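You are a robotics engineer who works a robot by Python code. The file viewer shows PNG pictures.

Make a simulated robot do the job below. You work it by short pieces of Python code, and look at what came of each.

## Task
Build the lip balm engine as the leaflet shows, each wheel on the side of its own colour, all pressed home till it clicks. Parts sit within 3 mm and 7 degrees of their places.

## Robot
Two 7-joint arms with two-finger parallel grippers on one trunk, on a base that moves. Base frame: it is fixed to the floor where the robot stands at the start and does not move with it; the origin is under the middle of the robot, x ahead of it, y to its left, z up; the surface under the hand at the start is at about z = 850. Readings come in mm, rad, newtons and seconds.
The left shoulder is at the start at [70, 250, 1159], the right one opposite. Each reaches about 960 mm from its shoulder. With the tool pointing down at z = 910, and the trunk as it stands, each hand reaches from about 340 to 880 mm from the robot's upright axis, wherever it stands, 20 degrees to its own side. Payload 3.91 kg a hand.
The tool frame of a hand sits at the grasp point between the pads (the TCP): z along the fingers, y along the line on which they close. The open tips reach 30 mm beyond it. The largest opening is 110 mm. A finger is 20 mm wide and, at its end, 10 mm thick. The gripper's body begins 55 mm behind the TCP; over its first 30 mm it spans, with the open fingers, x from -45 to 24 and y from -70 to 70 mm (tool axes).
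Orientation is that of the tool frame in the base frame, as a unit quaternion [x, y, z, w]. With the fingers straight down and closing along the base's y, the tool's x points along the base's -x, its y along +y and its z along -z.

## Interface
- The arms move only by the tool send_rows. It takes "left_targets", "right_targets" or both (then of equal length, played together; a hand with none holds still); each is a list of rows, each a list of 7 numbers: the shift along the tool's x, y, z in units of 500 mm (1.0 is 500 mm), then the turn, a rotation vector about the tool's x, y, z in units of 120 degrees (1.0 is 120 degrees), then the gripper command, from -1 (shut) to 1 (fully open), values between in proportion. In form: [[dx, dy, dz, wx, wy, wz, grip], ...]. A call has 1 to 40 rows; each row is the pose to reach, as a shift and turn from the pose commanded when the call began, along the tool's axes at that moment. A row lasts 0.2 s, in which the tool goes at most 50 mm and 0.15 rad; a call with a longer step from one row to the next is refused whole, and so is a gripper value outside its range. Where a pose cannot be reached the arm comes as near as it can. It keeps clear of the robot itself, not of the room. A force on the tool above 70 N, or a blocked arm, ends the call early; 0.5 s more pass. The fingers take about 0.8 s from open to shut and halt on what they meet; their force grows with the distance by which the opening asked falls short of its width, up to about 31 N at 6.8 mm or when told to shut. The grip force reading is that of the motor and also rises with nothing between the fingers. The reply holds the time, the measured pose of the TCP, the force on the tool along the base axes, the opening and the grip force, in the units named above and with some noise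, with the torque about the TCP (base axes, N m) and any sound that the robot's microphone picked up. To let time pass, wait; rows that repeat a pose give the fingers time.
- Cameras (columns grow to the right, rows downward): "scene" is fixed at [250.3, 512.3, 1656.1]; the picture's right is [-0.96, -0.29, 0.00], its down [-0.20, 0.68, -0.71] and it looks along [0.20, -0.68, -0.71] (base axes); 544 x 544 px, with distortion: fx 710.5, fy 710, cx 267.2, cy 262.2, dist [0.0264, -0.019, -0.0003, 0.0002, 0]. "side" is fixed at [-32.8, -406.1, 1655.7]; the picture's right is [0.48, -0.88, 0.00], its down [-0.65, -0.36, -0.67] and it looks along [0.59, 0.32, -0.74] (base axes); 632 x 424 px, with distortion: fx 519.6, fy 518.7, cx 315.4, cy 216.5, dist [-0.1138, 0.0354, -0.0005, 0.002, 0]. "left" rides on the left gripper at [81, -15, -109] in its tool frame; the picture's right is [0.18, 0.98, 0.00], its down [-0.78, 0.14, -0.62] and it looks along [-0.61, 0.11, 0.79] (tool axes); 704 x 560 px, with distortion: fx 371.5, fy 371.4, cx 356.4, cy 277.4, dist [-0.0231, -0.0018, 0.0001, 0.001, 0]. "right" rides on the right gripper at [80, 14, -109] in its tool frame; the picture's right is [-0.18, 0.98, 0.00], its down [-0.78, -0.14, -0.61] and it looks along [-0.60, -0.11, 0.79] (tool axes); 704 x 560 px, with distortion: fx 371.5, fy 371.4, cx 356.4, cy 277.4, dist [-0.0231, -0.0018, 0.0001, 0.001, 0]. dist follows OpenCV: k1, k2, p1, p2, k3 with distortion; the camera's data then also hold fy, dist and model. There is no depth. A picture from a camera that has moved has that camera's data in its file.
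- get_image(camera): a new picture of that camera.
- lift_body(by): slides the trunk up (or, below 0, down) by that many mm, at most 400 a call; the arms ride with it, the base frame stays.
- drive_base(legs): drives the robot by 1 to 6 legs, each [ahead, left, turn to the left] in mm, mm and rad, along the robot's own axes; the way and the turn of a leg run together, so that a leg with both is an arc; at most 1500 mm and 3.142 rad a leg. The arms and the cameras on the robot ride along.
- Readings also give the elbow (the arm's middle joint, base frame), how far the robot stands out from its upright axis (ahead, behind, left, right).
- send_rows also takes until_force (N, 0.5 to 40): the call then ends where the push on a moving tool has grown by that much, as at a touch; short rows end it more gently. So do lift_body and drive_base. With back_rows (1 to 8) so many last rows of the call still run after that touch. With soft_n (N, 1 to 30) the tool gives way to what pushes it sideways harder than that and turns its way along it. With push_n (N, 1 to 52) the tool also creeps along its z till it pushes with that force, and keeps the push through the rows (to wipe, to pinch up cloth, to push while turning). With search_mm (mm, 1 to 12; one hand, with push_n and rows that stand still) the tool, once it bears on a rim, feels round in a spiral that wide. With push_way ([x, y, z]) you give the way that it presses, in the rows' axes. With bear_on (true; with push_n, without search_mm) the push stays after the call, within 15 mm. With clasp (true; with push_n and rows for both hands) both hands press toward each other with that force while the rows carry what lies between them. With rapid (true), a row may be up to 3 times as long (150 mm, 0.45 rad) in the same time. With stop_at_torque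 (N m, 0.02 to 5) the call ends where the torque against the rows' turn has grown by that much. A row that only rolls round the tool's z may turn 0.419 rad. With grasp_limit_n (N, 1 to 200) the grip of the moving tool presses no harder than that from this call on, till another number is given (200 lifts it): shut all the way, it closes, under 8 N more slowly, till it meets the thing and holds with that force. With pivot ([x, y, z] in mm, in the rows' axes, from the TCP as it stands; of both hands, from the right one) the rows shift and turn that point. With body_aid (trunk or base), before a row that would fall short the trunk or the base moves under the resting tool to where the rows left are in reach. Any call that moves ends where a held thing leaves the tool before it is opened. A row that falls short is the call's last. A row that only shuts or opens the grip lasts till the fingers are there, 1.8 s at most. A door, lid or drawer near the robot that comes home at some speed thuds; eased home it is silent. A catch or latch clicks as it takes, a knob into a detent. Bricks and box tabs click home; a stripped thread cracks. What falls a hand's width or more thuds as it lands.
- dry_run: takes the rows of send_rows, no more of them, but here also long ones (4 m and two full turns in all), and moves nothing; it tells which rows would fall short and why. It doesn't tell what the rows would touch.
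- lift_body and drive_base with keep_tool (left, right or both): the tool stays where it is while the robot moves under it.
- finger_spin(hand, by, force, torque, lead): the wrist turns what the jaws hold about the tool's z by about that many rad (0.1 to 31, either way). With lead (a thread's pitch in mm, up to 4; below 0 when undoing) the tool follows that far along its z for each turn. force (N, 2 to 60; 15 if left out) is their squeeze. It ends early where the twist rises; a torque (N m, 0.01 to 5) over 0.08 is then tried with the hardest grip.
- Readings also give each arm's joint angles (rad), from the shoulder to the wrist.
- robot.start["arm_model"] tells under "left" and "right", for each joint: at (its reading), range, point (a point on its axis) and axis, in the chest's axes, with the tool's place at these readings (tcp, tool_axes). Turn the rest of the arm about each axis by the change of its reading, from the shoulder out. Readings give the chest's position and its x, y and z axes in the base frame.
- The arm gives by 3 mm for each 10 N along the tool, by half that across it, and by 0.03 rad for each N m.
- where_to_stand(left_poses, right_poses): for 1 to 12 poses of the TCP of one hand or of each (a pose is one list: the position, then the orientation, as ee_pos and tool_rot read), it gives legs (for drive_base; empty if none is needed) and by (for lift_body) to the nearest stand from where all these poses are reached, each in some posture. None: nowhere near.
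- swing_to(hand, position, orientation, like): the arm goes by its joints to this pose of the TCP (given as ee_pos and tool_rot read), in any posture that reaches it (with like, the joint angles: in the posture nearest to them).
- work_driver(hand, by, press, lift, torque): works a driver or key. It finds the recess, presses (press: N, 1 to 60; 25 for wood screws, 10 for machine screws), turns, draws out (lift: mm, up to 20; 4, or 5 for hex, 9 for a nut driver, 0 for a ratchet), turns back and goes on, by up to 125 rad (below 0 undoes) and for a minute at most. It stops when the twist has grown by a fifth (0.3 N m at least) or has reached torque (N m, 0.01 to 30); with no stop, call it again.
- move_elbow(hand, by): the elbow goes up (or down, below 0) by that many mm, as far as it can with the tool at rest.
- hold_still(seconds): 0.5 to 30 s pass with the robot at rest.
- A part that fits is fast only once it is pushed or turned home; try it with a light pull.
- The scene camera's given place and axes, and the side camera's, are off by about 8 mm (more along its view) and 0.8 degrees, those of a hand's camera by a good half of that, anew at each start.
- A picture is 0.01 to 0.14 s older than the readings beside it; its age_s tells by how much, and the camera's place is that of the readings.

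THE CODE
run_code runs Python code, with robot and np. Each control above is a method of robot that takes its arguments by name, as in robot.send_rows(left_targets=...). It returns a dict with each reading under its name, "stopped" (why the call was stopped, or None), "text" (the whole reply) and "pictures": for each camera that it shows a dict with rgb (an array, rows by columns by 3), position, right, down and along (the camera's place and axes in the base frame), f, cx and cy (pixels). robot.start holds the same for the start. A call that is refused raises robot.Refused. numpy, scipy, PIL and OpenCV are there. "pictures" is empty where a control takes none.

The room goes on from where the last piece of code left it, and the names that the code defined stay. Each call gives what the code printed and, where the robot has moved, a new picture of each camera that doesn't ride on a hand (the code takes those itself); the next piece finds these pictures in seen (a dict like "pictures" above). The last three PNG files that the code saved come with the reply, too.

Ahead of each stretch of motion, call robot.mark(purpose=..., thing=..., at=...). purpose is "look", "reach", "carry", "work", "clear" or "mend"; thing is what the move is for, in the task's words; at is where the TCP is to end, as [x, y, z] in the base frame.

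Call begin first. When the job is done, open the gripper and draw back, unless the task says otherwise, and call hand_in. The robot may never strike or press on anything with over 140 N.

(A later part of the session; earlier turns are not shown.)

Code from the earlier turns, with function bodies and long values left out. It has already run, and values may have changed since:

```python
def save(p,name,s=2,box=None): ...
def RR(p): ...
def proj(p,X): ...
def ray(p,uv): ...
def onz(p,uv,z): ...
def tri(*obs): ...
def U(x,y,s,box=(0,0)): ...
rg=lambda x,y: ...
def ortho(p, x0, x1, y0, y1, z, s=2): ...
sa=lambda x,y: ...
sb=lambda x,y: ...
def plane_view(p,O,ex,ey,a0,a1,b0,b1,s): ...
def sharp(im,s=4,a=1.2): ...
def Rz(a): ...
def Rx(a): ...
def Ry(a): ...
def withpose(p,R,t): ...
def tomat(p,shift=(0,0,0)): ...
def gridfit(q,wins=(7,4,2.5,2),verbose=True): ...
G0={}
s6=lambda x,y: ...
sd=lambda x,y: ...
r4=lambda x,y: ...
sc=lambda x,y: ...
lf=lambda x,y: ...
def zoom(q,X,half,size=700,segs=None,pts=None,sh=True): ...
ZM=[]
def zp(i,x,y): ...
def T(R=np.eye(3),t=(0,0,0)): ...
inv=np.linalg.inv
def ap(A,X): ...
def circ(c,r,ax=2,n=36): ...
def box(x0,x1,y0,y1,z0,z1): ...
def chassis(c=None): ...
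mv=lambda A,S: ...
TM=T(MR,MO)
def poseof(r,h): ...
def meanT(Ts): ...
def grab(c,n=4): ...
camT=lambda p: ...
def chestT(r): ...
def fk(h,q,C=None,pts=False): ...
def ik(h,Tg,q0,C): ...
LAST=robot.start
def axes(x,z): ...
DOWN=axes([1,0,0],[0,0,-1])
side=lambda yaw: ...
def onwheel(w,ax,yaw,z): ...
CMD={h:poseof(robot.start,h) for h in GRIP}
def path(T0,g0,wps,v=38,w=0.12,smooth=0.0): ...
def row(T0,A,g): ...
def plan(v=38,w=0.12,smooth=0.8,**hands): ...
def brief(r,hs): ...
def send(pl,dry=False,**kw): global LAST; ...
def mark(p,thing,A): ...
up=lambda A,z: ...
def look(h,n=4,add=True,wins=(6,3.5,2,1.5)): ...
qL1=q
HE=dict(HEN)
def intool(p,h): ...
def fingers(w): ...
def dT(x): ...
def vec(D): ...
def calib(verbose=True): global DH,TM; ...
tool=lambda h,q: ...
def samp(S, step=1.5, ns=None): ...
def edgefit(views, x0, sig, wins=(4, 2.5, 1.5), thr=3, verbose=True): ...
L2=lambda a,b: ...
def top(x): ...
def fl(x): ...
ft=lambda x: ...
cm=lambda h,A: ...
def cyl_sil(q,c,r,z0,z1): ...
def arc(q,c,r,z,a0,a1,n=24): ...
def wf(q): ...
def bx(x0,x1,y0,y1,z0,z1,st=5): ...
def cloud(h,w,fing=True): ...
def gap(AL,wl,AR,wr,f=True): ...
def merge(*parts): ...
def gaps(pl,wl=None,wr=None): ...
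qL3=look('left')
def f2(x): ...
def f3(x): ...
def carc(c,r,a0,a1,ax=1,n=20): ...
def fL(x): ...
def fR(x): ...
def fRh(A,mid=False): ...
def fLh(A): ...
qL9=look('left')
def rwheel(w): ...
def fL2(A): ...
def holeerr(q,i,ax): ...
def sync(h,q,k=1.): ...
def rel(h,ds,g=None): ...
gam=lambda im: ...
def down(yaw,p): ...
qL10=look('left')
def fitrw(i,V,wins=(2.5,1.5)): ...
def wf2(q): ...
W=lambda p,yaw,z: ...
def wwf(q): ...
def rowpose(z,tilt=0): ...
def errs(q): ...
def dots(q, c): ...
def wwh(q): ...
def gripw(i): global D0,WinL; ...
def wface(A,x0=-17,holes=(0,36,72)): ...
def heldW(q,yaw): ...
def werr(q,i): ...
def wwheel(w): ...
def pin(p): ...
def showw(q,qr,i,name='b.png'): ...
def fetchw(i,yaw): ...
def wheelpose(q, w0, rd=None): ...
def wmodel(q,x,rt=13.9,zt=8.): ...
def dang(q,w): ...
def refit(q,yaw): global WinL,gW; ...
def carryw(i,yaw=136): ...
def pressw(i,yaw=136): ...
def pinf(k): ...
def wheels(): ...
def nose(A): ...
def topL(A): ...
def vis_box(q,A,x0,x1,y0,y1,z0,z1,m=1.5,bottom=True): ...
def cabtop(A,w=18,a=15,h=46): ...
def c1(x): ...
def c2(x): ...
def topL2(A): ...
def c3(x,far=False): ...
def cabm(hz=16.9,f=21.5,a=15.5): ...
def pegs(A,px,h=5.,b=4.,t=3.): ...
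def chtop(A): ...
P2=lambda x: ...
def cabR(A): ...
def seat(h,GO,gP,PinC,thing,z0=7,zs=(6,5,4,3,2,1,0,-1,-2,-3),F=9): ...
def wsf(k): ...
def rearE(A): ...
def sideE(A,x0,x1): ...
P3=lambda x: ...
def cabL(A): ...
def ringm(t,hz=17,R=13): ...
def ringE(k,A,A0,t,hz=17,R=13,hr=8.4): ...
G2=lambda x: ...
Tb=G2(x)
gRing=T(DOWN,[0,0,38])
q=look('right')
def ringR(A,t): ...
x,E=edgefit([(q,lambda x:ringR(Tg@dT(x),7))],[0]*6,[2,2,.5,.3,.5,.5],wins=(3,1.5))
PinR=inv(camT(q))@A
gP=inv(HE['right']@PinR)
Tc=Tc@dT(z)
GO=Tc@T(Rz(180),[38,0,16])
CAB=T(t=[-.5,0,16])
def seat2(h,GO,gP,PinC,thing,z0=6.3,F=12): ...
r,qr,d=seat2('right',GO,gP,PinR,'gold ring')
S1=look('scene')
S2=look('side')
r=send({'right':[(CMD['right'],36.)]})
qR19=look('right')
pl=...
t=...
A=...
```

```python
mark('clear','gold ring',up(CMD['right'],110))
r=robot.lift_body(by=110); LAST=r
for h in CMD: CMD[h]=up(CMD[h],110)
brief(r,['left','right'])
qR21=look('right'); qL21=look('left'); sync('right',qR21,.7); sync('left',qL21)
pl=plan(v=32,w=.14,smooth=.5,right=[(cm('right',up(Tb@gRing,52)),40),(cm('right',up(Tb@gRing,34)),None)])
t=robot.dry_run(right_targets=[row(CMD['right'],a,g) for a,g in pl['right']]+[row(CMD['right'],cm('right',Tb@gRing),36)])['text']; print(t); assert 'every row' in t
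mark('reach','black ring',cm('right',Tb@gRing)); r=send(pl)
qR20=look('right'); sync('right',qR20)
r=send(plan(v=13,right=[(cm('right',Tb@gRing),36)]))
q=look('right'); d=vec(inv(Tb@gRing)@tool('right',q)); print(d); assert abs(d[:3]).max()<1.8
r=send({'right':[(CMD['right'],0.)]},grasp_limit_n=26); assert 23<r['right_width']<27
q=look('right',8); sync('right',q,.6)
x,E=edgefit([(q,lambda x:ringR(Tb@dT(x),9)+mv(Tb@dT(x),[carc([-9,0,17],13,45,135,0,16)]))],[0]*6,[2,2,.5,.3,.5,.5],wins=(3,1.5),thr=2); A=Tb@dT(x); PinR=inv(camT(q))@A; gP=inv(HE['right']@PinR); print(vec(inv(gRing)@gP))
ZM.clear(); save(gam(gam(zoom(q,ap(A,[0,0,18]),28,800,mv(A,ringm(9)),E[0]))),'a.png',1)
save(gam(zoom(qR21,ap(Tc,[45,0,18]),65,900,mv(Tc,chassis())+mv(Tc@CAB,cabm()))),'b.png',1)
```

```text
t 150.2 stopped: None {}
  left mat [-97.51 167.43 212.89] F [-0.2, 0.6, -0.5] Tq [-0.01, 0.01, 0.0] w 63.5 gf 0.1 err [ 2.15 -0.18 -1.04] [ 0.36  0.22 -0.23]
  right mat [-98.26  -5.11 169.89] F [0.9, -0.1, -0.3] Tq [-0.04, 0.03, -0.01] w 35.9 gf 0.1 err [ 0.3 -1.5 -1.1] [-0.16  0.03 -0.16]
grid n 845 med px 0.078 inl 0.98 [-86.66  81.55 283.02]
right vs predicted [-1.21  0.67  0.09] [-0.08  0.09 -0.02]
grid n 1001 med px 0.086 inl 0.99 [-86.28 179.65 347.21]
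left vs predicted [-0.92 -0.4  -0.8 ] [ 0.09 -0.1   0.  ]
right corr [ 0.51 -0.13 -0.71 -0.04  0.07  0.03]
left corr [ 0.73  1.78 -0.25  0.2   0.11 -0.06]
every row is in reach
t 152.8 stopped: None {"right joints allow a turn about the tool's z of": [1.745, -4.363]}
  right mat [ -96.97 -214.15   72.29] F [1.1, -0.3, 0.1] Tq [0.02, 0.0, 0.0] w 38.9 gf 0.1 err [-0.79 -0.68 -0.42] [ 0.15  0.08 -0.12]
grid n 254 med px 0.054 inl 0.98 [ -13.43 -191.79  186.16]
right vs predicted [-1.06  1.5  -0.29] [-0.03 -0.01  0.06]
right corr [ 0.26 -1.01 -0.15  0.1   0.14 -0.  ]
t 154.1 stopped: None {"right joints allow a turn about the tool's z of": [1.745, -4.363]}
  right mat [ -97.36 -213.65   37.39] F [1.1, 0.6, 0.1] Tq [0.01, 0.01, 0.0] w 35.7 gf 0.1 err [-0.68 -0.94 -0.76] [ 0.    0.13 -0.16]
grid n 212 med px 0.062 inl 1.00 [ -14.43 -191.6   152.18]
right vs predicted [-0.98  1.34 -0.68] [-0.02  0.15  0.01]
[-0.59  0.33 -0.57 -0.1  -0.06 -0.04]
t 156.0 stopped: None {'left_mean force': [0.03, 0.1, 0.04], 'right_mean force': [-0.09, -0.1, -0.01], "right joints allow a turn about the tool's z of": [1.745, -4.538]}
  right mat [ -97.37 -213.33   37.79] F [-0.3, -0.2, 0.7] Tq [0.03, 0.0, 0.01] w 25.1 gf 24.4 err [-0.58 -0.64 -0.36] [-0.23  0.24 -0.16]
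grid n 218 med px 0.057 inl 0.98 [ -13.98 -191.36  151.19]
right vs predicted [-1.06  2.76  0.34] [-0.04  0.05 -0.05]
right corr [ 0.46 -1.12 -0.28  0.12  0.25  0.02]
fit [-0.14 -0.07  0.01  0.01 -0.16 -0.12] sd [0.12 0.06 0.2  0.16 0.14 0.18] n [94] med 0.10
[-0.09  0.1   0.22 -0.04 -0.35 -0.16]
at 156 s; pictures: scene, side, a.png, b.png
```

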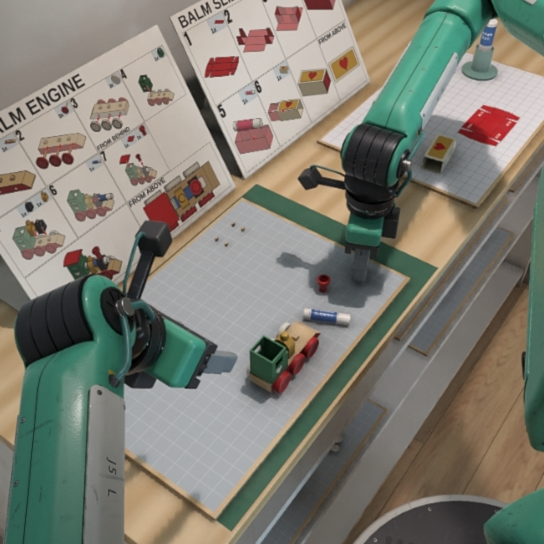

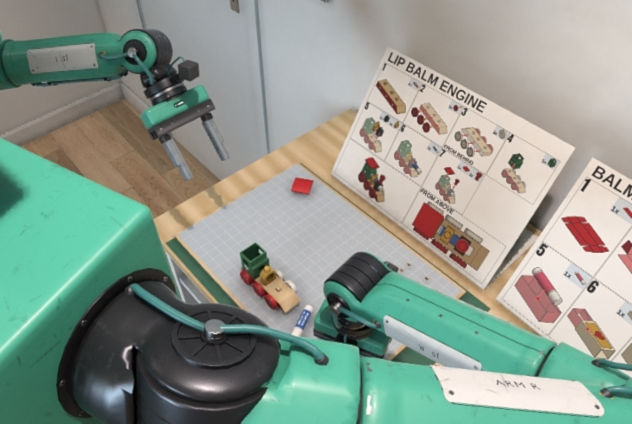

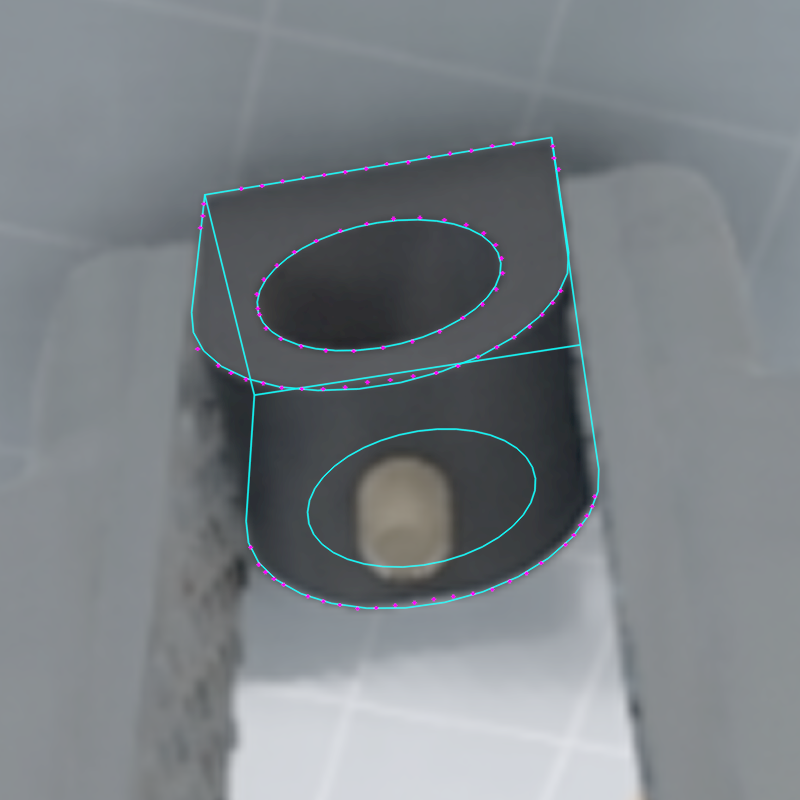

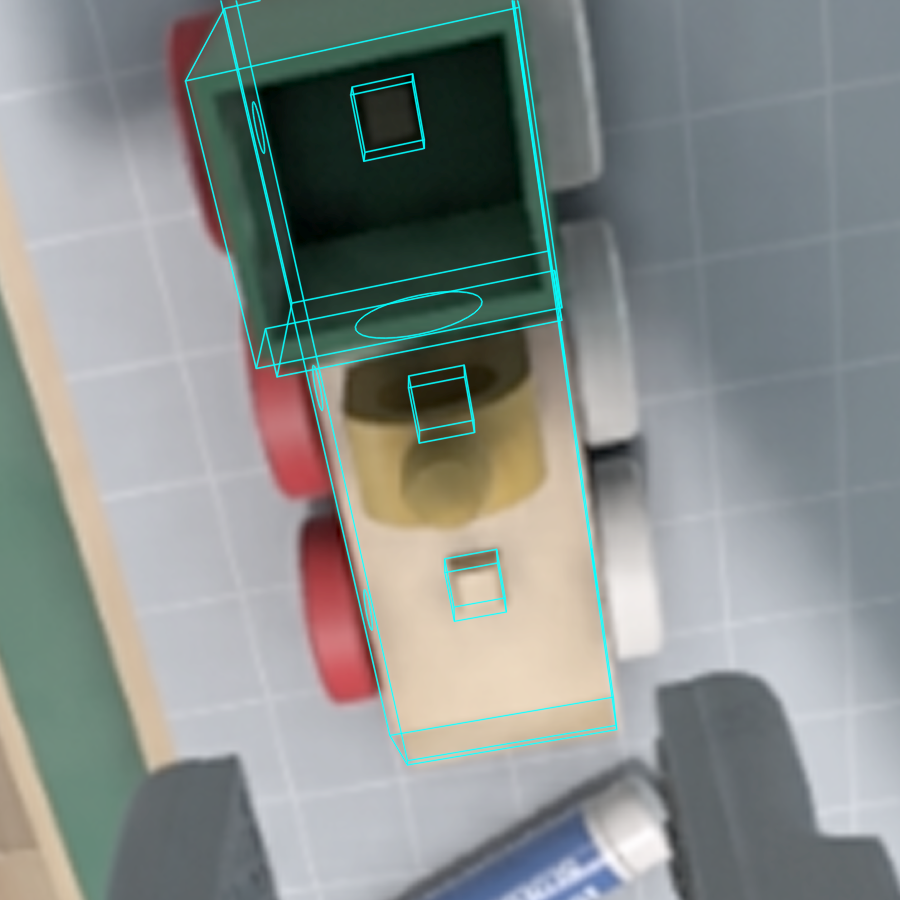

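```python
def cabin(A): return cabtop(A@CAB,15.82,13.33,45.94)
z,E3=edgefit([(qR21,lambda x:cabin(Tc@dT(x))+sideE(Tc@dT(x),40,90)+mv(Tc@dT(x),[L2([62,-3,16],[62,3,16])])),(qL21,lambda x:rearE(Tc@dT(x))+cabin(Tc@dT(x)))],[0]*6,[2,2,.01,.01,.01,2],wins=(2,1.2)); Tc=Tc@dT(z)
GO=Tc@T(Rz(180),[66,0,16])
pl=plan(v=26,right=[(up(CMD['right'],44),None),(cm('right',up(GO@T(t=[-4,0,0]),26)@gP),None),(cm('right',up(GO,11)@gP),None)]); pl['right'].insert(0,(up(CMD['right'],4),0.)); gaps(pl,None,26); send(pl,dry=True)
mark('carry','black ring',cm('right',GO@gP)); r=send(pl)
qr=look('right'); sync('right',qr,.8); A=camT(qr)@PinR; d=vec(inv(GO)@A); print(d); assert abs(d[:2]).max()<3.5 and r['right_width']>23
x,E=edgefit([(qr,lambda x:ringR(A@dT(x),9)[1:5])],[0]*6,[2,2,.05,.3,.5,.5],wins=(3,1.5),thr=2); assert abs(x[:3]).max()<.6
r,qr,d=seat2('right',GO,gP,PinR,'black ring')
S1=look('scene'); ql=look('left'); A=camT(qr)@PinR
ZM.clear(); save(gam(np.hstack([zoom(k,ap(A,[c,0,10]),h,620,mv(A,ringm(9))) for k,c,h in ((qr,10,55),(S1,10,55),(ql,10,55))])),'b.png',1)
```

```text
fit [-0.23  0.33  0.    0.    0.    0.17] sd [0.03 0.04 0.01 0.01 0.01 0.05] n [116, 131] med 0.11
gaps [292, 290, 286, 276, 257, 230, 204, 179, 156, 134, 115, 98, 81, 64, 60]
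every row is in reach
t 159.5 stopped: None {"right joints allow a turn about the tool's z of": [2.793, -3.491]}
  right mat [-101.37  -32.71   72.79] F [-0.3, 0.3, -1.0] Tq [-0.03, -0.01, -0.03] w 25.1 gf 24.3 err [-1.06  0.54 -0.42] [0.03 0.15 0.05]
grid n 426 med px 0.061 inl 0.96 [-89.74  52.44 186.24]
right vs predicted [-0.95  0.2  -0.3 ] [ 0.   -0.03 -0.02]
right corr [ 0.23  0.41 -0.28 -0.04  0.15  0.  ]
[ 0.37  2.05 11.    0.21 -0.13 -0.02]
fit [ 0.08 -0.08 -0.    0.   -0.16  0.11] sd [0.13 0.09 0.03 0.17 0.26 0.24] n [58] med 0.12
t 160.6 stopped: None {"right joints allow a turn about the tool's z of": [2.967, -3.491]}
  right mat [-99.06 -32.64  68.09] F [0.9, 0.6, 0.8] Tq [-0.01, 0.01, 0.0] w 25.1 gf 24.0 err [-0.24  0.54 -0.42] [0.18 0.27 0.03]
grid n 387 med px 0.057 inl 0.96 [-87.92  52.59 181.07]
right vs predicted [-1.43 -0.03  1.02] [-0.11 -0.03 -0.03]
off [ 0.35  0.3   5.91  0.22 -0.08 -0.04]
t 162.6 stopped: stopped in row 3 (right hand): it sank and bears again, or is held from two sides; the commanded pose is now the measured one {'left_mean force': [-0.01, 0.02, 0.14], 'right_mean force': [-0.08, -0.91, 5.2], "right joints allow a turn about the tool's z of": [2.967, -3.491], 'the right tool went since the first touch': [0.1, -0.1, -0.8], 'heard': 'snap', 'stopped in row 3 (right hand)': 'it sank and bears again, or is held from two sides; the commanded pose is now the measured one'}
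  right mat [-98.93 -33.02  61.49] F [-0.3, -0.5, 1.5] Tq [0.03, -0.04, -0.02] w 25.1 gf 24.4 err [-0.24  0.14 -7.02] [ 0.24  0.18 -0.12]
grid n 373 med px 0.055 inl 0.95 [-87.97  52.17 175.11]
right vs predicted [-0.62  0.7   0.66] [ 0.01  0.02 -0.05]
right corr [0.2  0.33 0.23 0.01 0.14 0.05]
end [ 0.21  0.32 -0.21  0.19 -0.18 -0.07] HEARD snap
grid n 986 med px 0.084 inl 0.98 [-86.59 179.57 347.84]
left vs predicted [-1.87 -0.8  -0.56] [ 0.08 -0.03 -0.02]
at 163 s; pictures: scene, side, b.png
```

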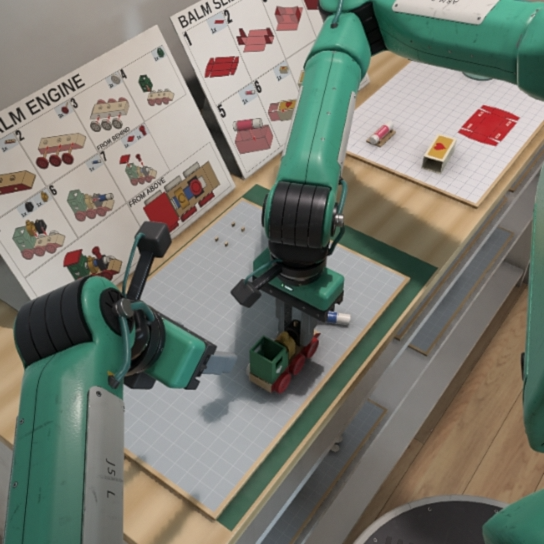

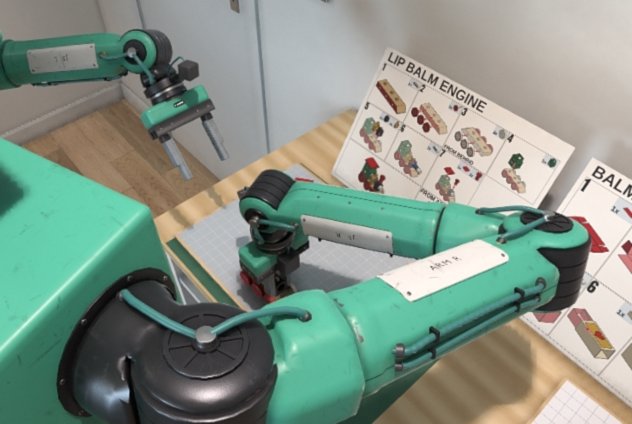

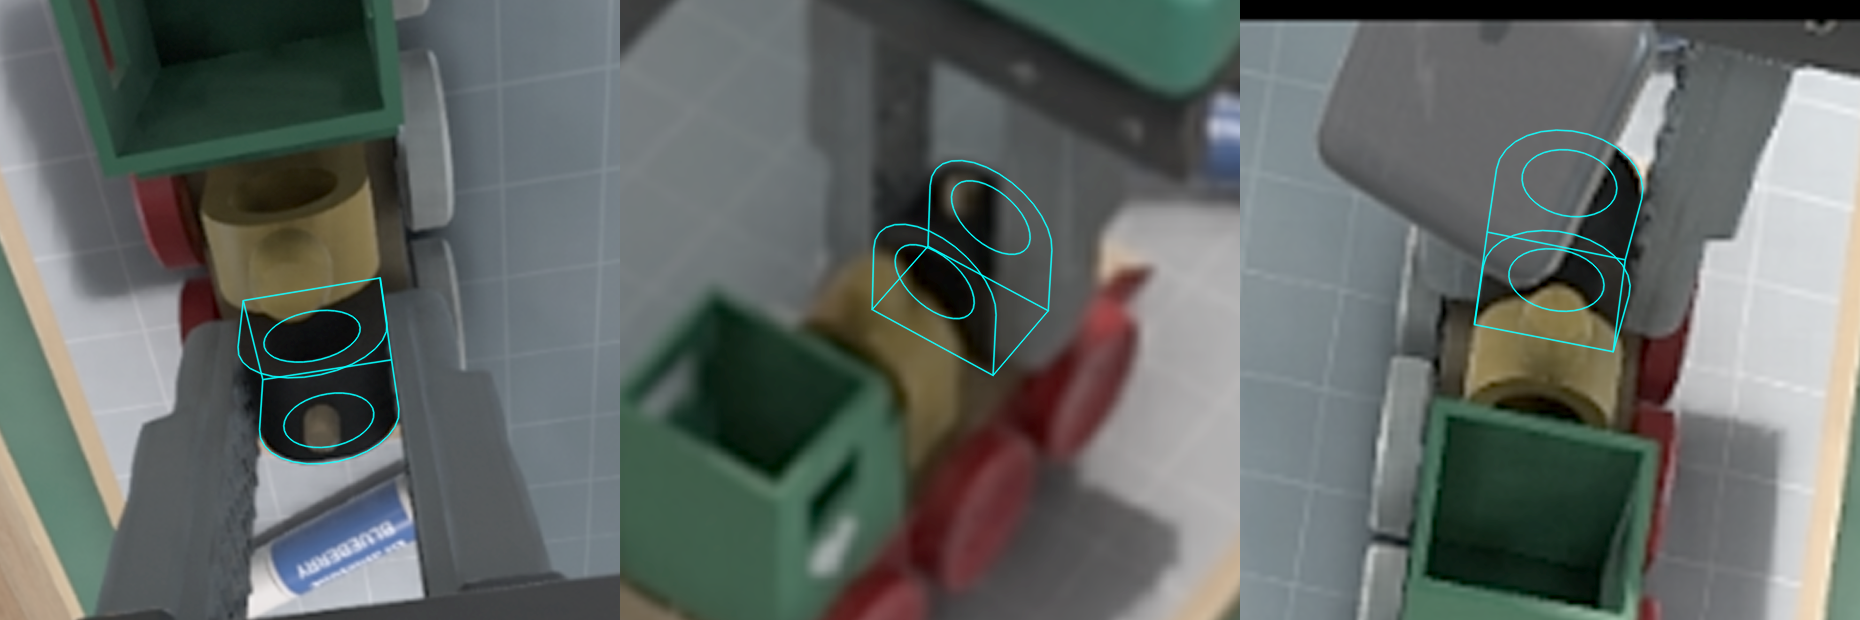

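```python
mark('clear','black ring',up(CMD['right'],40)); r=send({'right':[(CMD['right'],36.)]})
qR22=look('right'); sync('right',qR22,.5); ql=look('left'); sync('left',ql)
def balmE(k,A,A0,segs,r=8,ends=()):
    # balm frame: origin at the cap end, x toward the base end
    c=ap(inv(A),k['position']); a=np.arctan2(c[2],c[1]); b=np.arccos(r/np.hypot(c[1],c[2])); S=[]
    for x0,x1 in segs:
        for s in (-1,1): S.append(L2([x0,r*np.cos(a+s*b),r*np.sin(a+s*b)],[x1,r*np.cos(a+s*b),r*np.sin(a+s*b)]))
    for xe,re,flip in ends: S.append(carc([xe,0,0],re,np.degrees(a)-65+180*flip,np.degrees(a)+65+180*flip,0,14))
    return mv(A,S)
def balmm(L=67): return [circ([x,0,0],8,0) for x in (0.5,18,57.5,L-.5)]
B2=lambda x:T(Rz(x[2]),[x[0],x[1],8])
p0=onz(G0['side'],U(562,800,4.5,(170,160)),8); p1=onz(G0['side'],U(629,662,4.5,(170,160)),8); print(p0,p1,np.linalg.norm(p1-p0))
x0=[*p0[:2],np.degrees(np.arctan2(*(p1-p0)[1::-1])),8]
V=[qL9,qL1,qL3,qL10,G0['scene'],G0['side']]
x,E=edgefit([(k,(lambda k:lambda x:balmE(k,B2(x),None,[(22,55)],x[3]))(k)) for k in V],x0,[3,3,5,.5],wins=(4,2,1.5)); TB=B2(x)
ZM.clear(); save(np.hstack([zoom(k,ap(TB,[c,0,0]),h,620,mv(TB,balmm())) for k,c,h in ((qL9,33,42),(qL1,50,25),(qL10,50,25))]),'b.png',1)
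```

```text
t 163.1 stopped: None {'left_mean force': [0.18, -0.13, 0.05], 'right_mean force': [-0.17, 0.08, 0.88], "right joints allow a turn about the tool's z of": [2.967, -3.491]}
  right mat [-100.35  -33.2    60.99] F [-0.8, -0.8, -0.2] Tq [0.01, 0.02, 0.02] w 35.6 gf 0.0 err [-1.4  0.3 -0.5] [-0.07  0.09  0.  ]
grid n 358 med px 0.055 inl 0.95 [-88.03  52.2  174.13]
right vs predicted [-1.23  0.2   0.09] [ 0.05 -0.05  0.02]
right corr [ 0.23  0.34 -0.23  0.02  0.17  0.05]
grid n 975 med px 0.087 inl 0.98 [-86.76 179.61 348.09]
left vs predicted [-2.   -0.86 -0.42] [ 0.07 -0.04 -0.02]
left corr [ 0.13  1.42  0.39  0.17  0.1  -0.1 ]
[-134.38 -118.85    8.  ] [-75.04 -89.81   8.  ] 66.06687457243297
fit [-134.68 -118.19   25.31    8.09] sd [1.6  0.78 0.28 0.03] n [26, 40, 17, 26, 31, 44] med 0.36
at 163 s; pictures: scene, side, b.png
```

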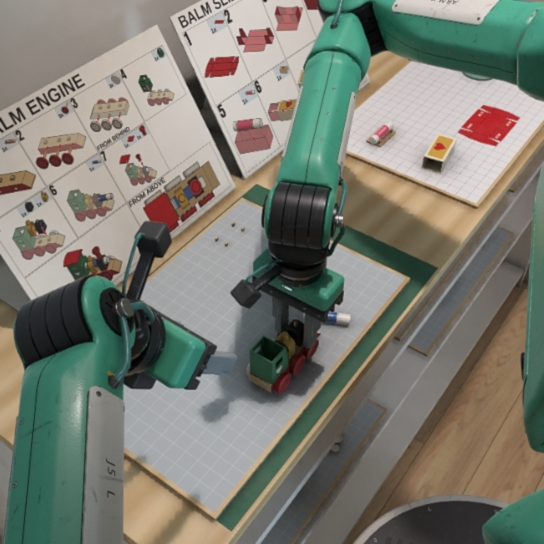

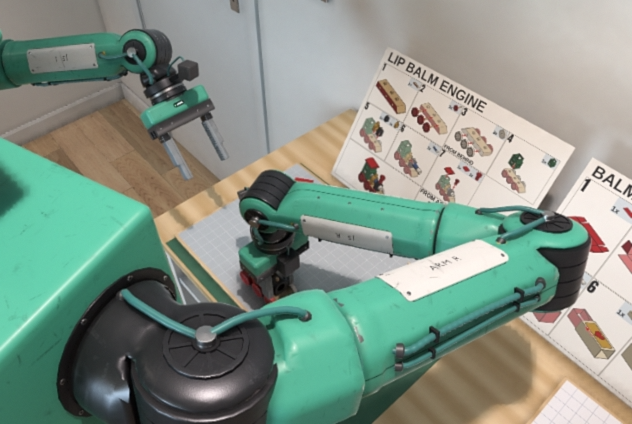

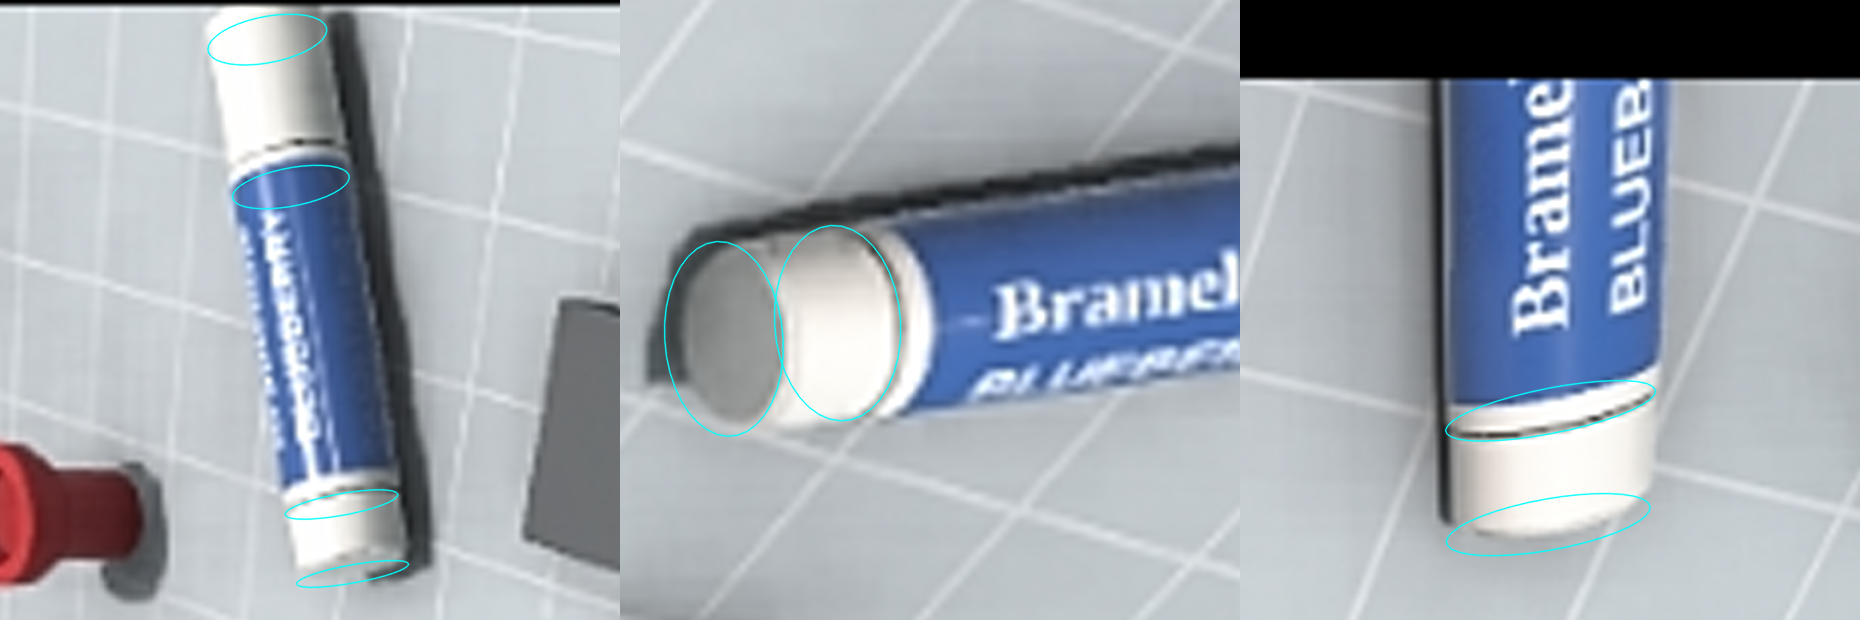

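```python
TB=TB@T(t=[-1,0,0])
z,E3=edgefit([(qR22,lambda x:cabin(Tc@dT(x))),(ql,lambda x:rearE(Tc@dT(x))+cabin(Tc@dT(x)))],[0]*6,[2,2,.01,.01,.01,2],wins=(2,1.2)); Tc=Tc@dT(z)
tl=62; gH=T(Ry(-tl)@DOWN,[4,0,37])@T(t=[0,0,-30])
gB=T(DOWN,[-3,0,23.2])
BAL=lambda xc:Tc@T(Rz(180),[xc,0,33])   # balm pose with its cap end at chassis x=xc
print('gap at end',gap(Tc@gH,36,BAL(82)@gB,16),'lowest',ap(Tc@gH,cloud('left',46))[:,2].min())
pR=plan(v=26,w=.14,smooth=.5,right=[(up(CMD['right'],42),None),(cm('right',up(TB@gB,62)),28),(cm('right',up(TB@gB,28)),None)])
pL=plan(v=30,left=[(cm('left',Tc@gH@T(t=[0,0,-40])),50)])
pl=merge((pR,0),(pL,3)); gaps(pl)
pl2={'left':pl['left']+[(cm('left',Tc@gH),46)],'right':pl['right']+[(cm('right',TB@gB),26)]}; send(pl2,dry=True)
```

```text
fit [-0.29 -0.15  0.    0.   -0.   -0.13] sd [0.04 0.04 0.01 0.01 0.01 0.16] n [66, 131] med 0.23
gap at end 26.836932928828986 lowest 36.32516567879716
gaps [60, 61, 70, 76, 77, 87, 101, 118, 123, 129, 132, 124, 120]
every row is in reach
at 163 s; pictures: scene, side
```

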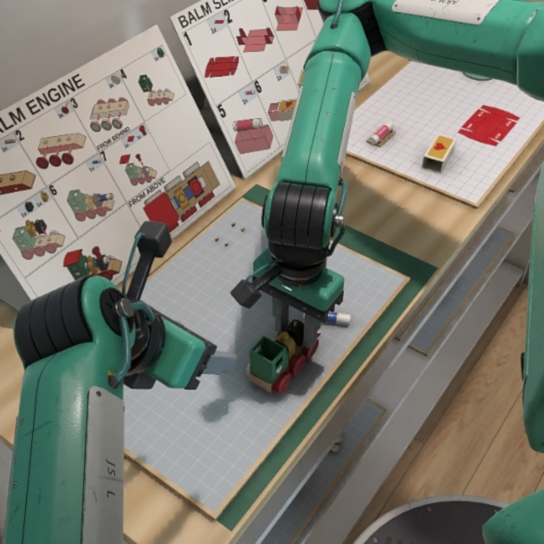

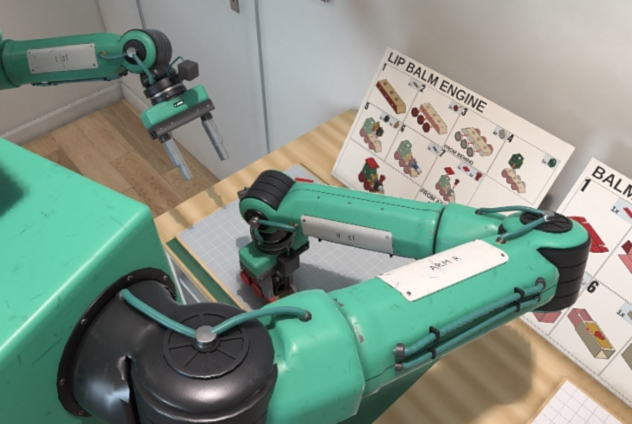

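```python
mark('reach','lip balm',cm('right',TB@gB)); r=send(pl)
qR23=look('right'); qL23=look('left'); sync('right',qR23); sync('left',qL23); S1=look('scene'); S2=look('side')
def bf(k): return lambda x:balmE(k,B2(x),None,[(20,54)],x[3],[(x[4],8,0),(x[5],8,0)])
x,E=edgefit([(qR23,bf(qR23)),(qL9,bf(qL9))],[*TB[:2,3],25.3,8,17.5,55.5],[3,3,3,.3,.01,2],wins=(4,2,1.5)); TB=B2(x); BL_=x.copy()
ZM.clear(); save(np.hstack([zoom(qR23,ap(TB,[33,0,0]),42,900,mv(TB,[circ([x_,0,0],8,0) for x_ in (0,67)]),E[0]),zoom(qL23,ap(Tc,[20,0,30]),70,900,mv(Tc@CAB,cabm())+mv(Tc@T(t=[38,0,16]),ringm(7))+mv(Tc@T(t=[66,0,16]),ringm(9)))]),'b.png',1)
```

```text
t 166.1 stopped: None {"left joints allow a turn about the tool's z of": [1.745, -5.585], "right joints allow a turn about the tool's z of": [1.571, -4.887]}
  right mat [-136.25 -121.85   58.49] F [-0.8, 0.3, -0.1] Tq [0.02, -0.01, 0.03] w 29.7 gf 0.0 err [ 1.02 -2.2  -0.94] [ 0.08  0.05 -0.13]
  left mat [-101.61   90.82   76.39] F [-0.4, 0.4, -0.3] Tq [0.01, 0.02, -0.01] w 51.7 gf 0.0 err [ 1.17  0.01 -1.56] [ 0.15  0.03 -0.49]
grid n 214 med px 0.046 inl 0.98 [-55.68 -96.57 173.08]
right vs predicted [-1.83  1.67  0.11] [-0.03  0.03  0.01]
grid n 747 med px 0.053 inl 0.98 [-91.69 152.33 196.78]
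left vs predicted [-1.11 -0.6   0.29] [ 0.06  0.   -0.05]
right corr [ 0.26 -1.13 -0.11 -0.01  0.1  -0.03]
left corr [ 1.04  0.47 -0.03  0.25  0.19 -0.22]
fit [-135.08 -118.26   25.47    8.3    17.5    55.32] sd [0.06 0.09 0.14 0.03 0.01 0.06] n [66, 51] med 0.10
at 166 s; pictures: scene, side, b.png
```

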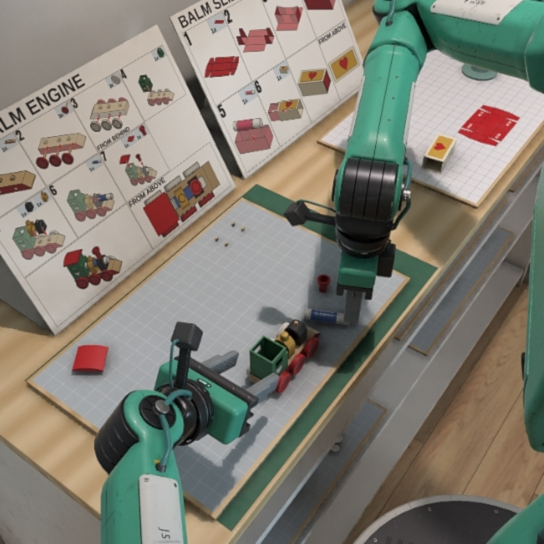

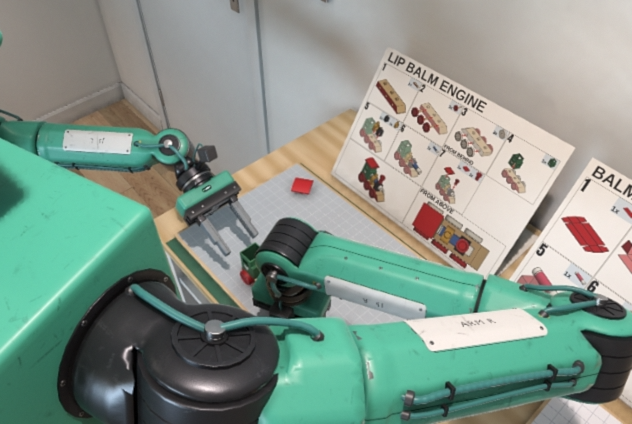

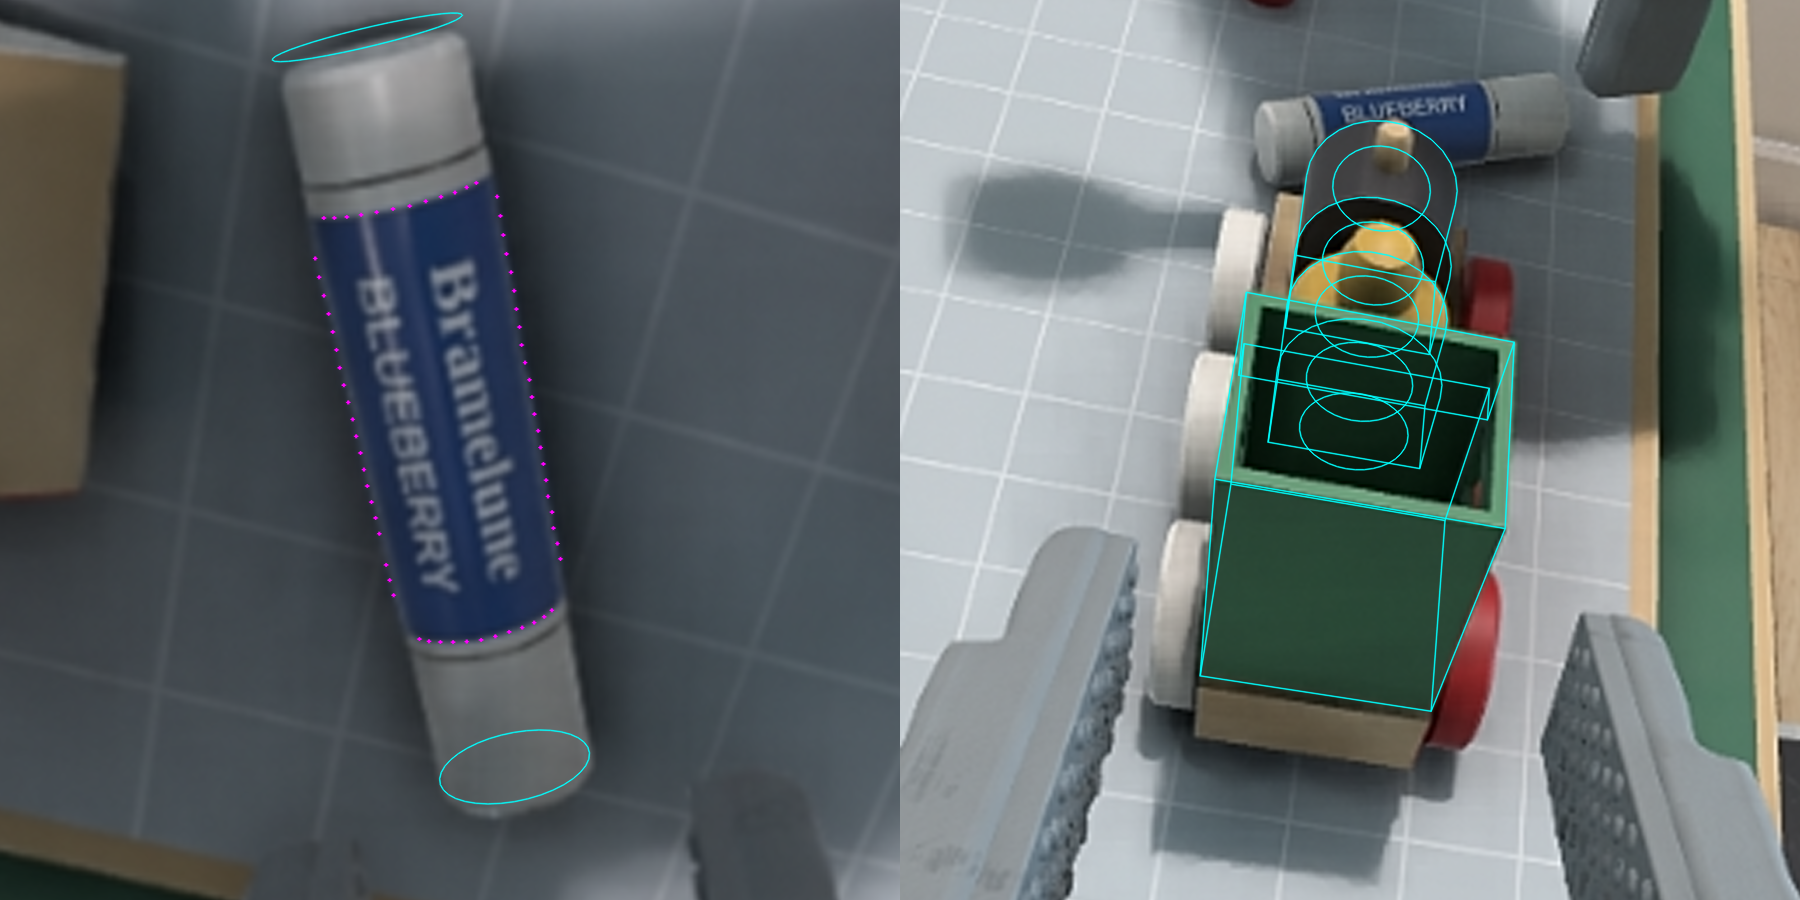

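```python
TB=TB@T(t=[-2.1,0,0]); gB=T(DOWN,[-3.2,0,23.2])
z,E3=edgefit([(qL23,lambda x:rearE(Tc@dT(x))+cabin(Tc@dT(x))+mv(Tc@dT(x),[carc([75,0,33],13,0,60,0,10),carc([75,0,33],13,120,180,0,10)]))],[0]*6,[2,2,.01,.01,.01,2],wins=(2,1.2)); Tc=Tc@dT(z)
pl=merge((plan(v=10,right=[(cm('right',TB@gB),25)]),0),(plan(v=13,left=[(cm('left',Tc@gH),45)]),0))
r=send(pl)
q=look('right'); d=vec(inv(TB@gB)@tool('right',q)); print(d); ql=look('left'); d2=vec(inv(Tc@gH)@tool('left',ql)); print(d2)
```

```text
fit [ 0.12 -0.02  0.    0.    0.   -0.06] sd [0.04 0.04 0.01 0.01 0.01 0.09] n [148] med 0.20
t 167.8 stopped: None {"left joints allow a turn about the tool's z of": [1.92, -5.585], "right joints allow a turn about the tool's z of": [1.92, -4.887]}
  right mat [-140.14 -120.14   30.79] F [0.1, 0.4, -0.4] Tq [-0.02, -0.04, 0.0] w 23.8 gf 0.0 err [-0.26 -0.69 -0.52] [0.11 0.1  0.08]
  left mat [-99.71  57.14  59.79] F [0.6, -0.5, 0.1] Tq [0.0, 0.02, 0.0] w 45.3 gf 0.1 err [ 2.16  1.56 -0.38] [ 0.21  0.08 -0.17]
grid n 170 med px 0.045 inl 0.97 [-58.32 -93.99 145.07]
right vs predicted [-0.77  2.53 -0.59] [-0.11 -0.06 -0.06]
[-0.05 -1.14 -0.36  0.02 -0.1  -0.25]
grid n 585 med px 0.050 inl 0.96 [-90.01 117.1  180.08]
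left vs predicted [-0.29 -0.49 -0.51] [-0.03  0.04 -0.03]
[ 0.97 -0.09 -0.66  0.08 -0.05 -0.17]
at 168 s; pictures: scene, side
```

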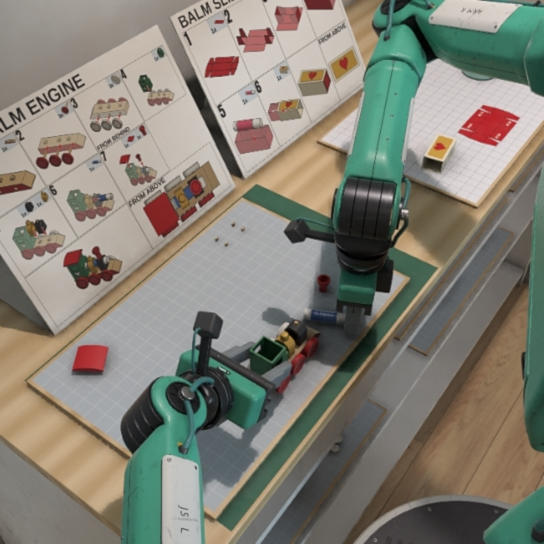

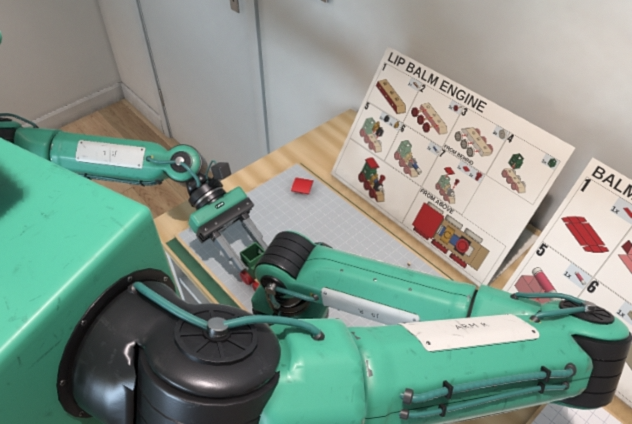

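```python
import inspect
qr=look('right'); ql=look('left'); qs=look('scene')
save(qr,'a.png',1.5); save(ql,'b.png',1.5); save(qs,'c.png',2)
print(Tc,TB,gB,gH)
```

```text
grid n 168 med px 0.041 inl 0.98 [-58.31 -93.99 145.07]
right vs predicted [-0.77  2.53 -0.58] [-0.11 -0.06 -0.06]
grid n 583 med px 0.051 inl 0.97 [-90.   117.11 180.08]
left vs predicted [-0.29 -0.48 -0.51] [-0.03  0.04 -0.03]
[[   0.01    1.     -0.   -100.46]
 [  -1.      0.01   -0.     32.93]
 [  -0.      0.      1.      8.16]
 [   0.      0.      0.      1.  ]] [[   0.9    -0.43    0.   -136.97]
 [   0.43    0.9     0.   -119.16]
 [   0.      0.      1.      8.  ]
 [   0.      0.      0.      1.  ]] [[ 1.   0.   0.  -3.2]
 [ 0.  -1.   0.   0. ]
 [ 0.   0.  -1.  23.2]
 [ 0.   0.   0.   1. ]] [[  0.47   0.     0.88 -22.49]
 [  0.    -1.     0.     0.  ]
 [  0.88   0.    -0.47  51.08]
 [  0.     0.     0.     1.  ]]
at 168 s; pictures: a.png, b.png, c.png
```

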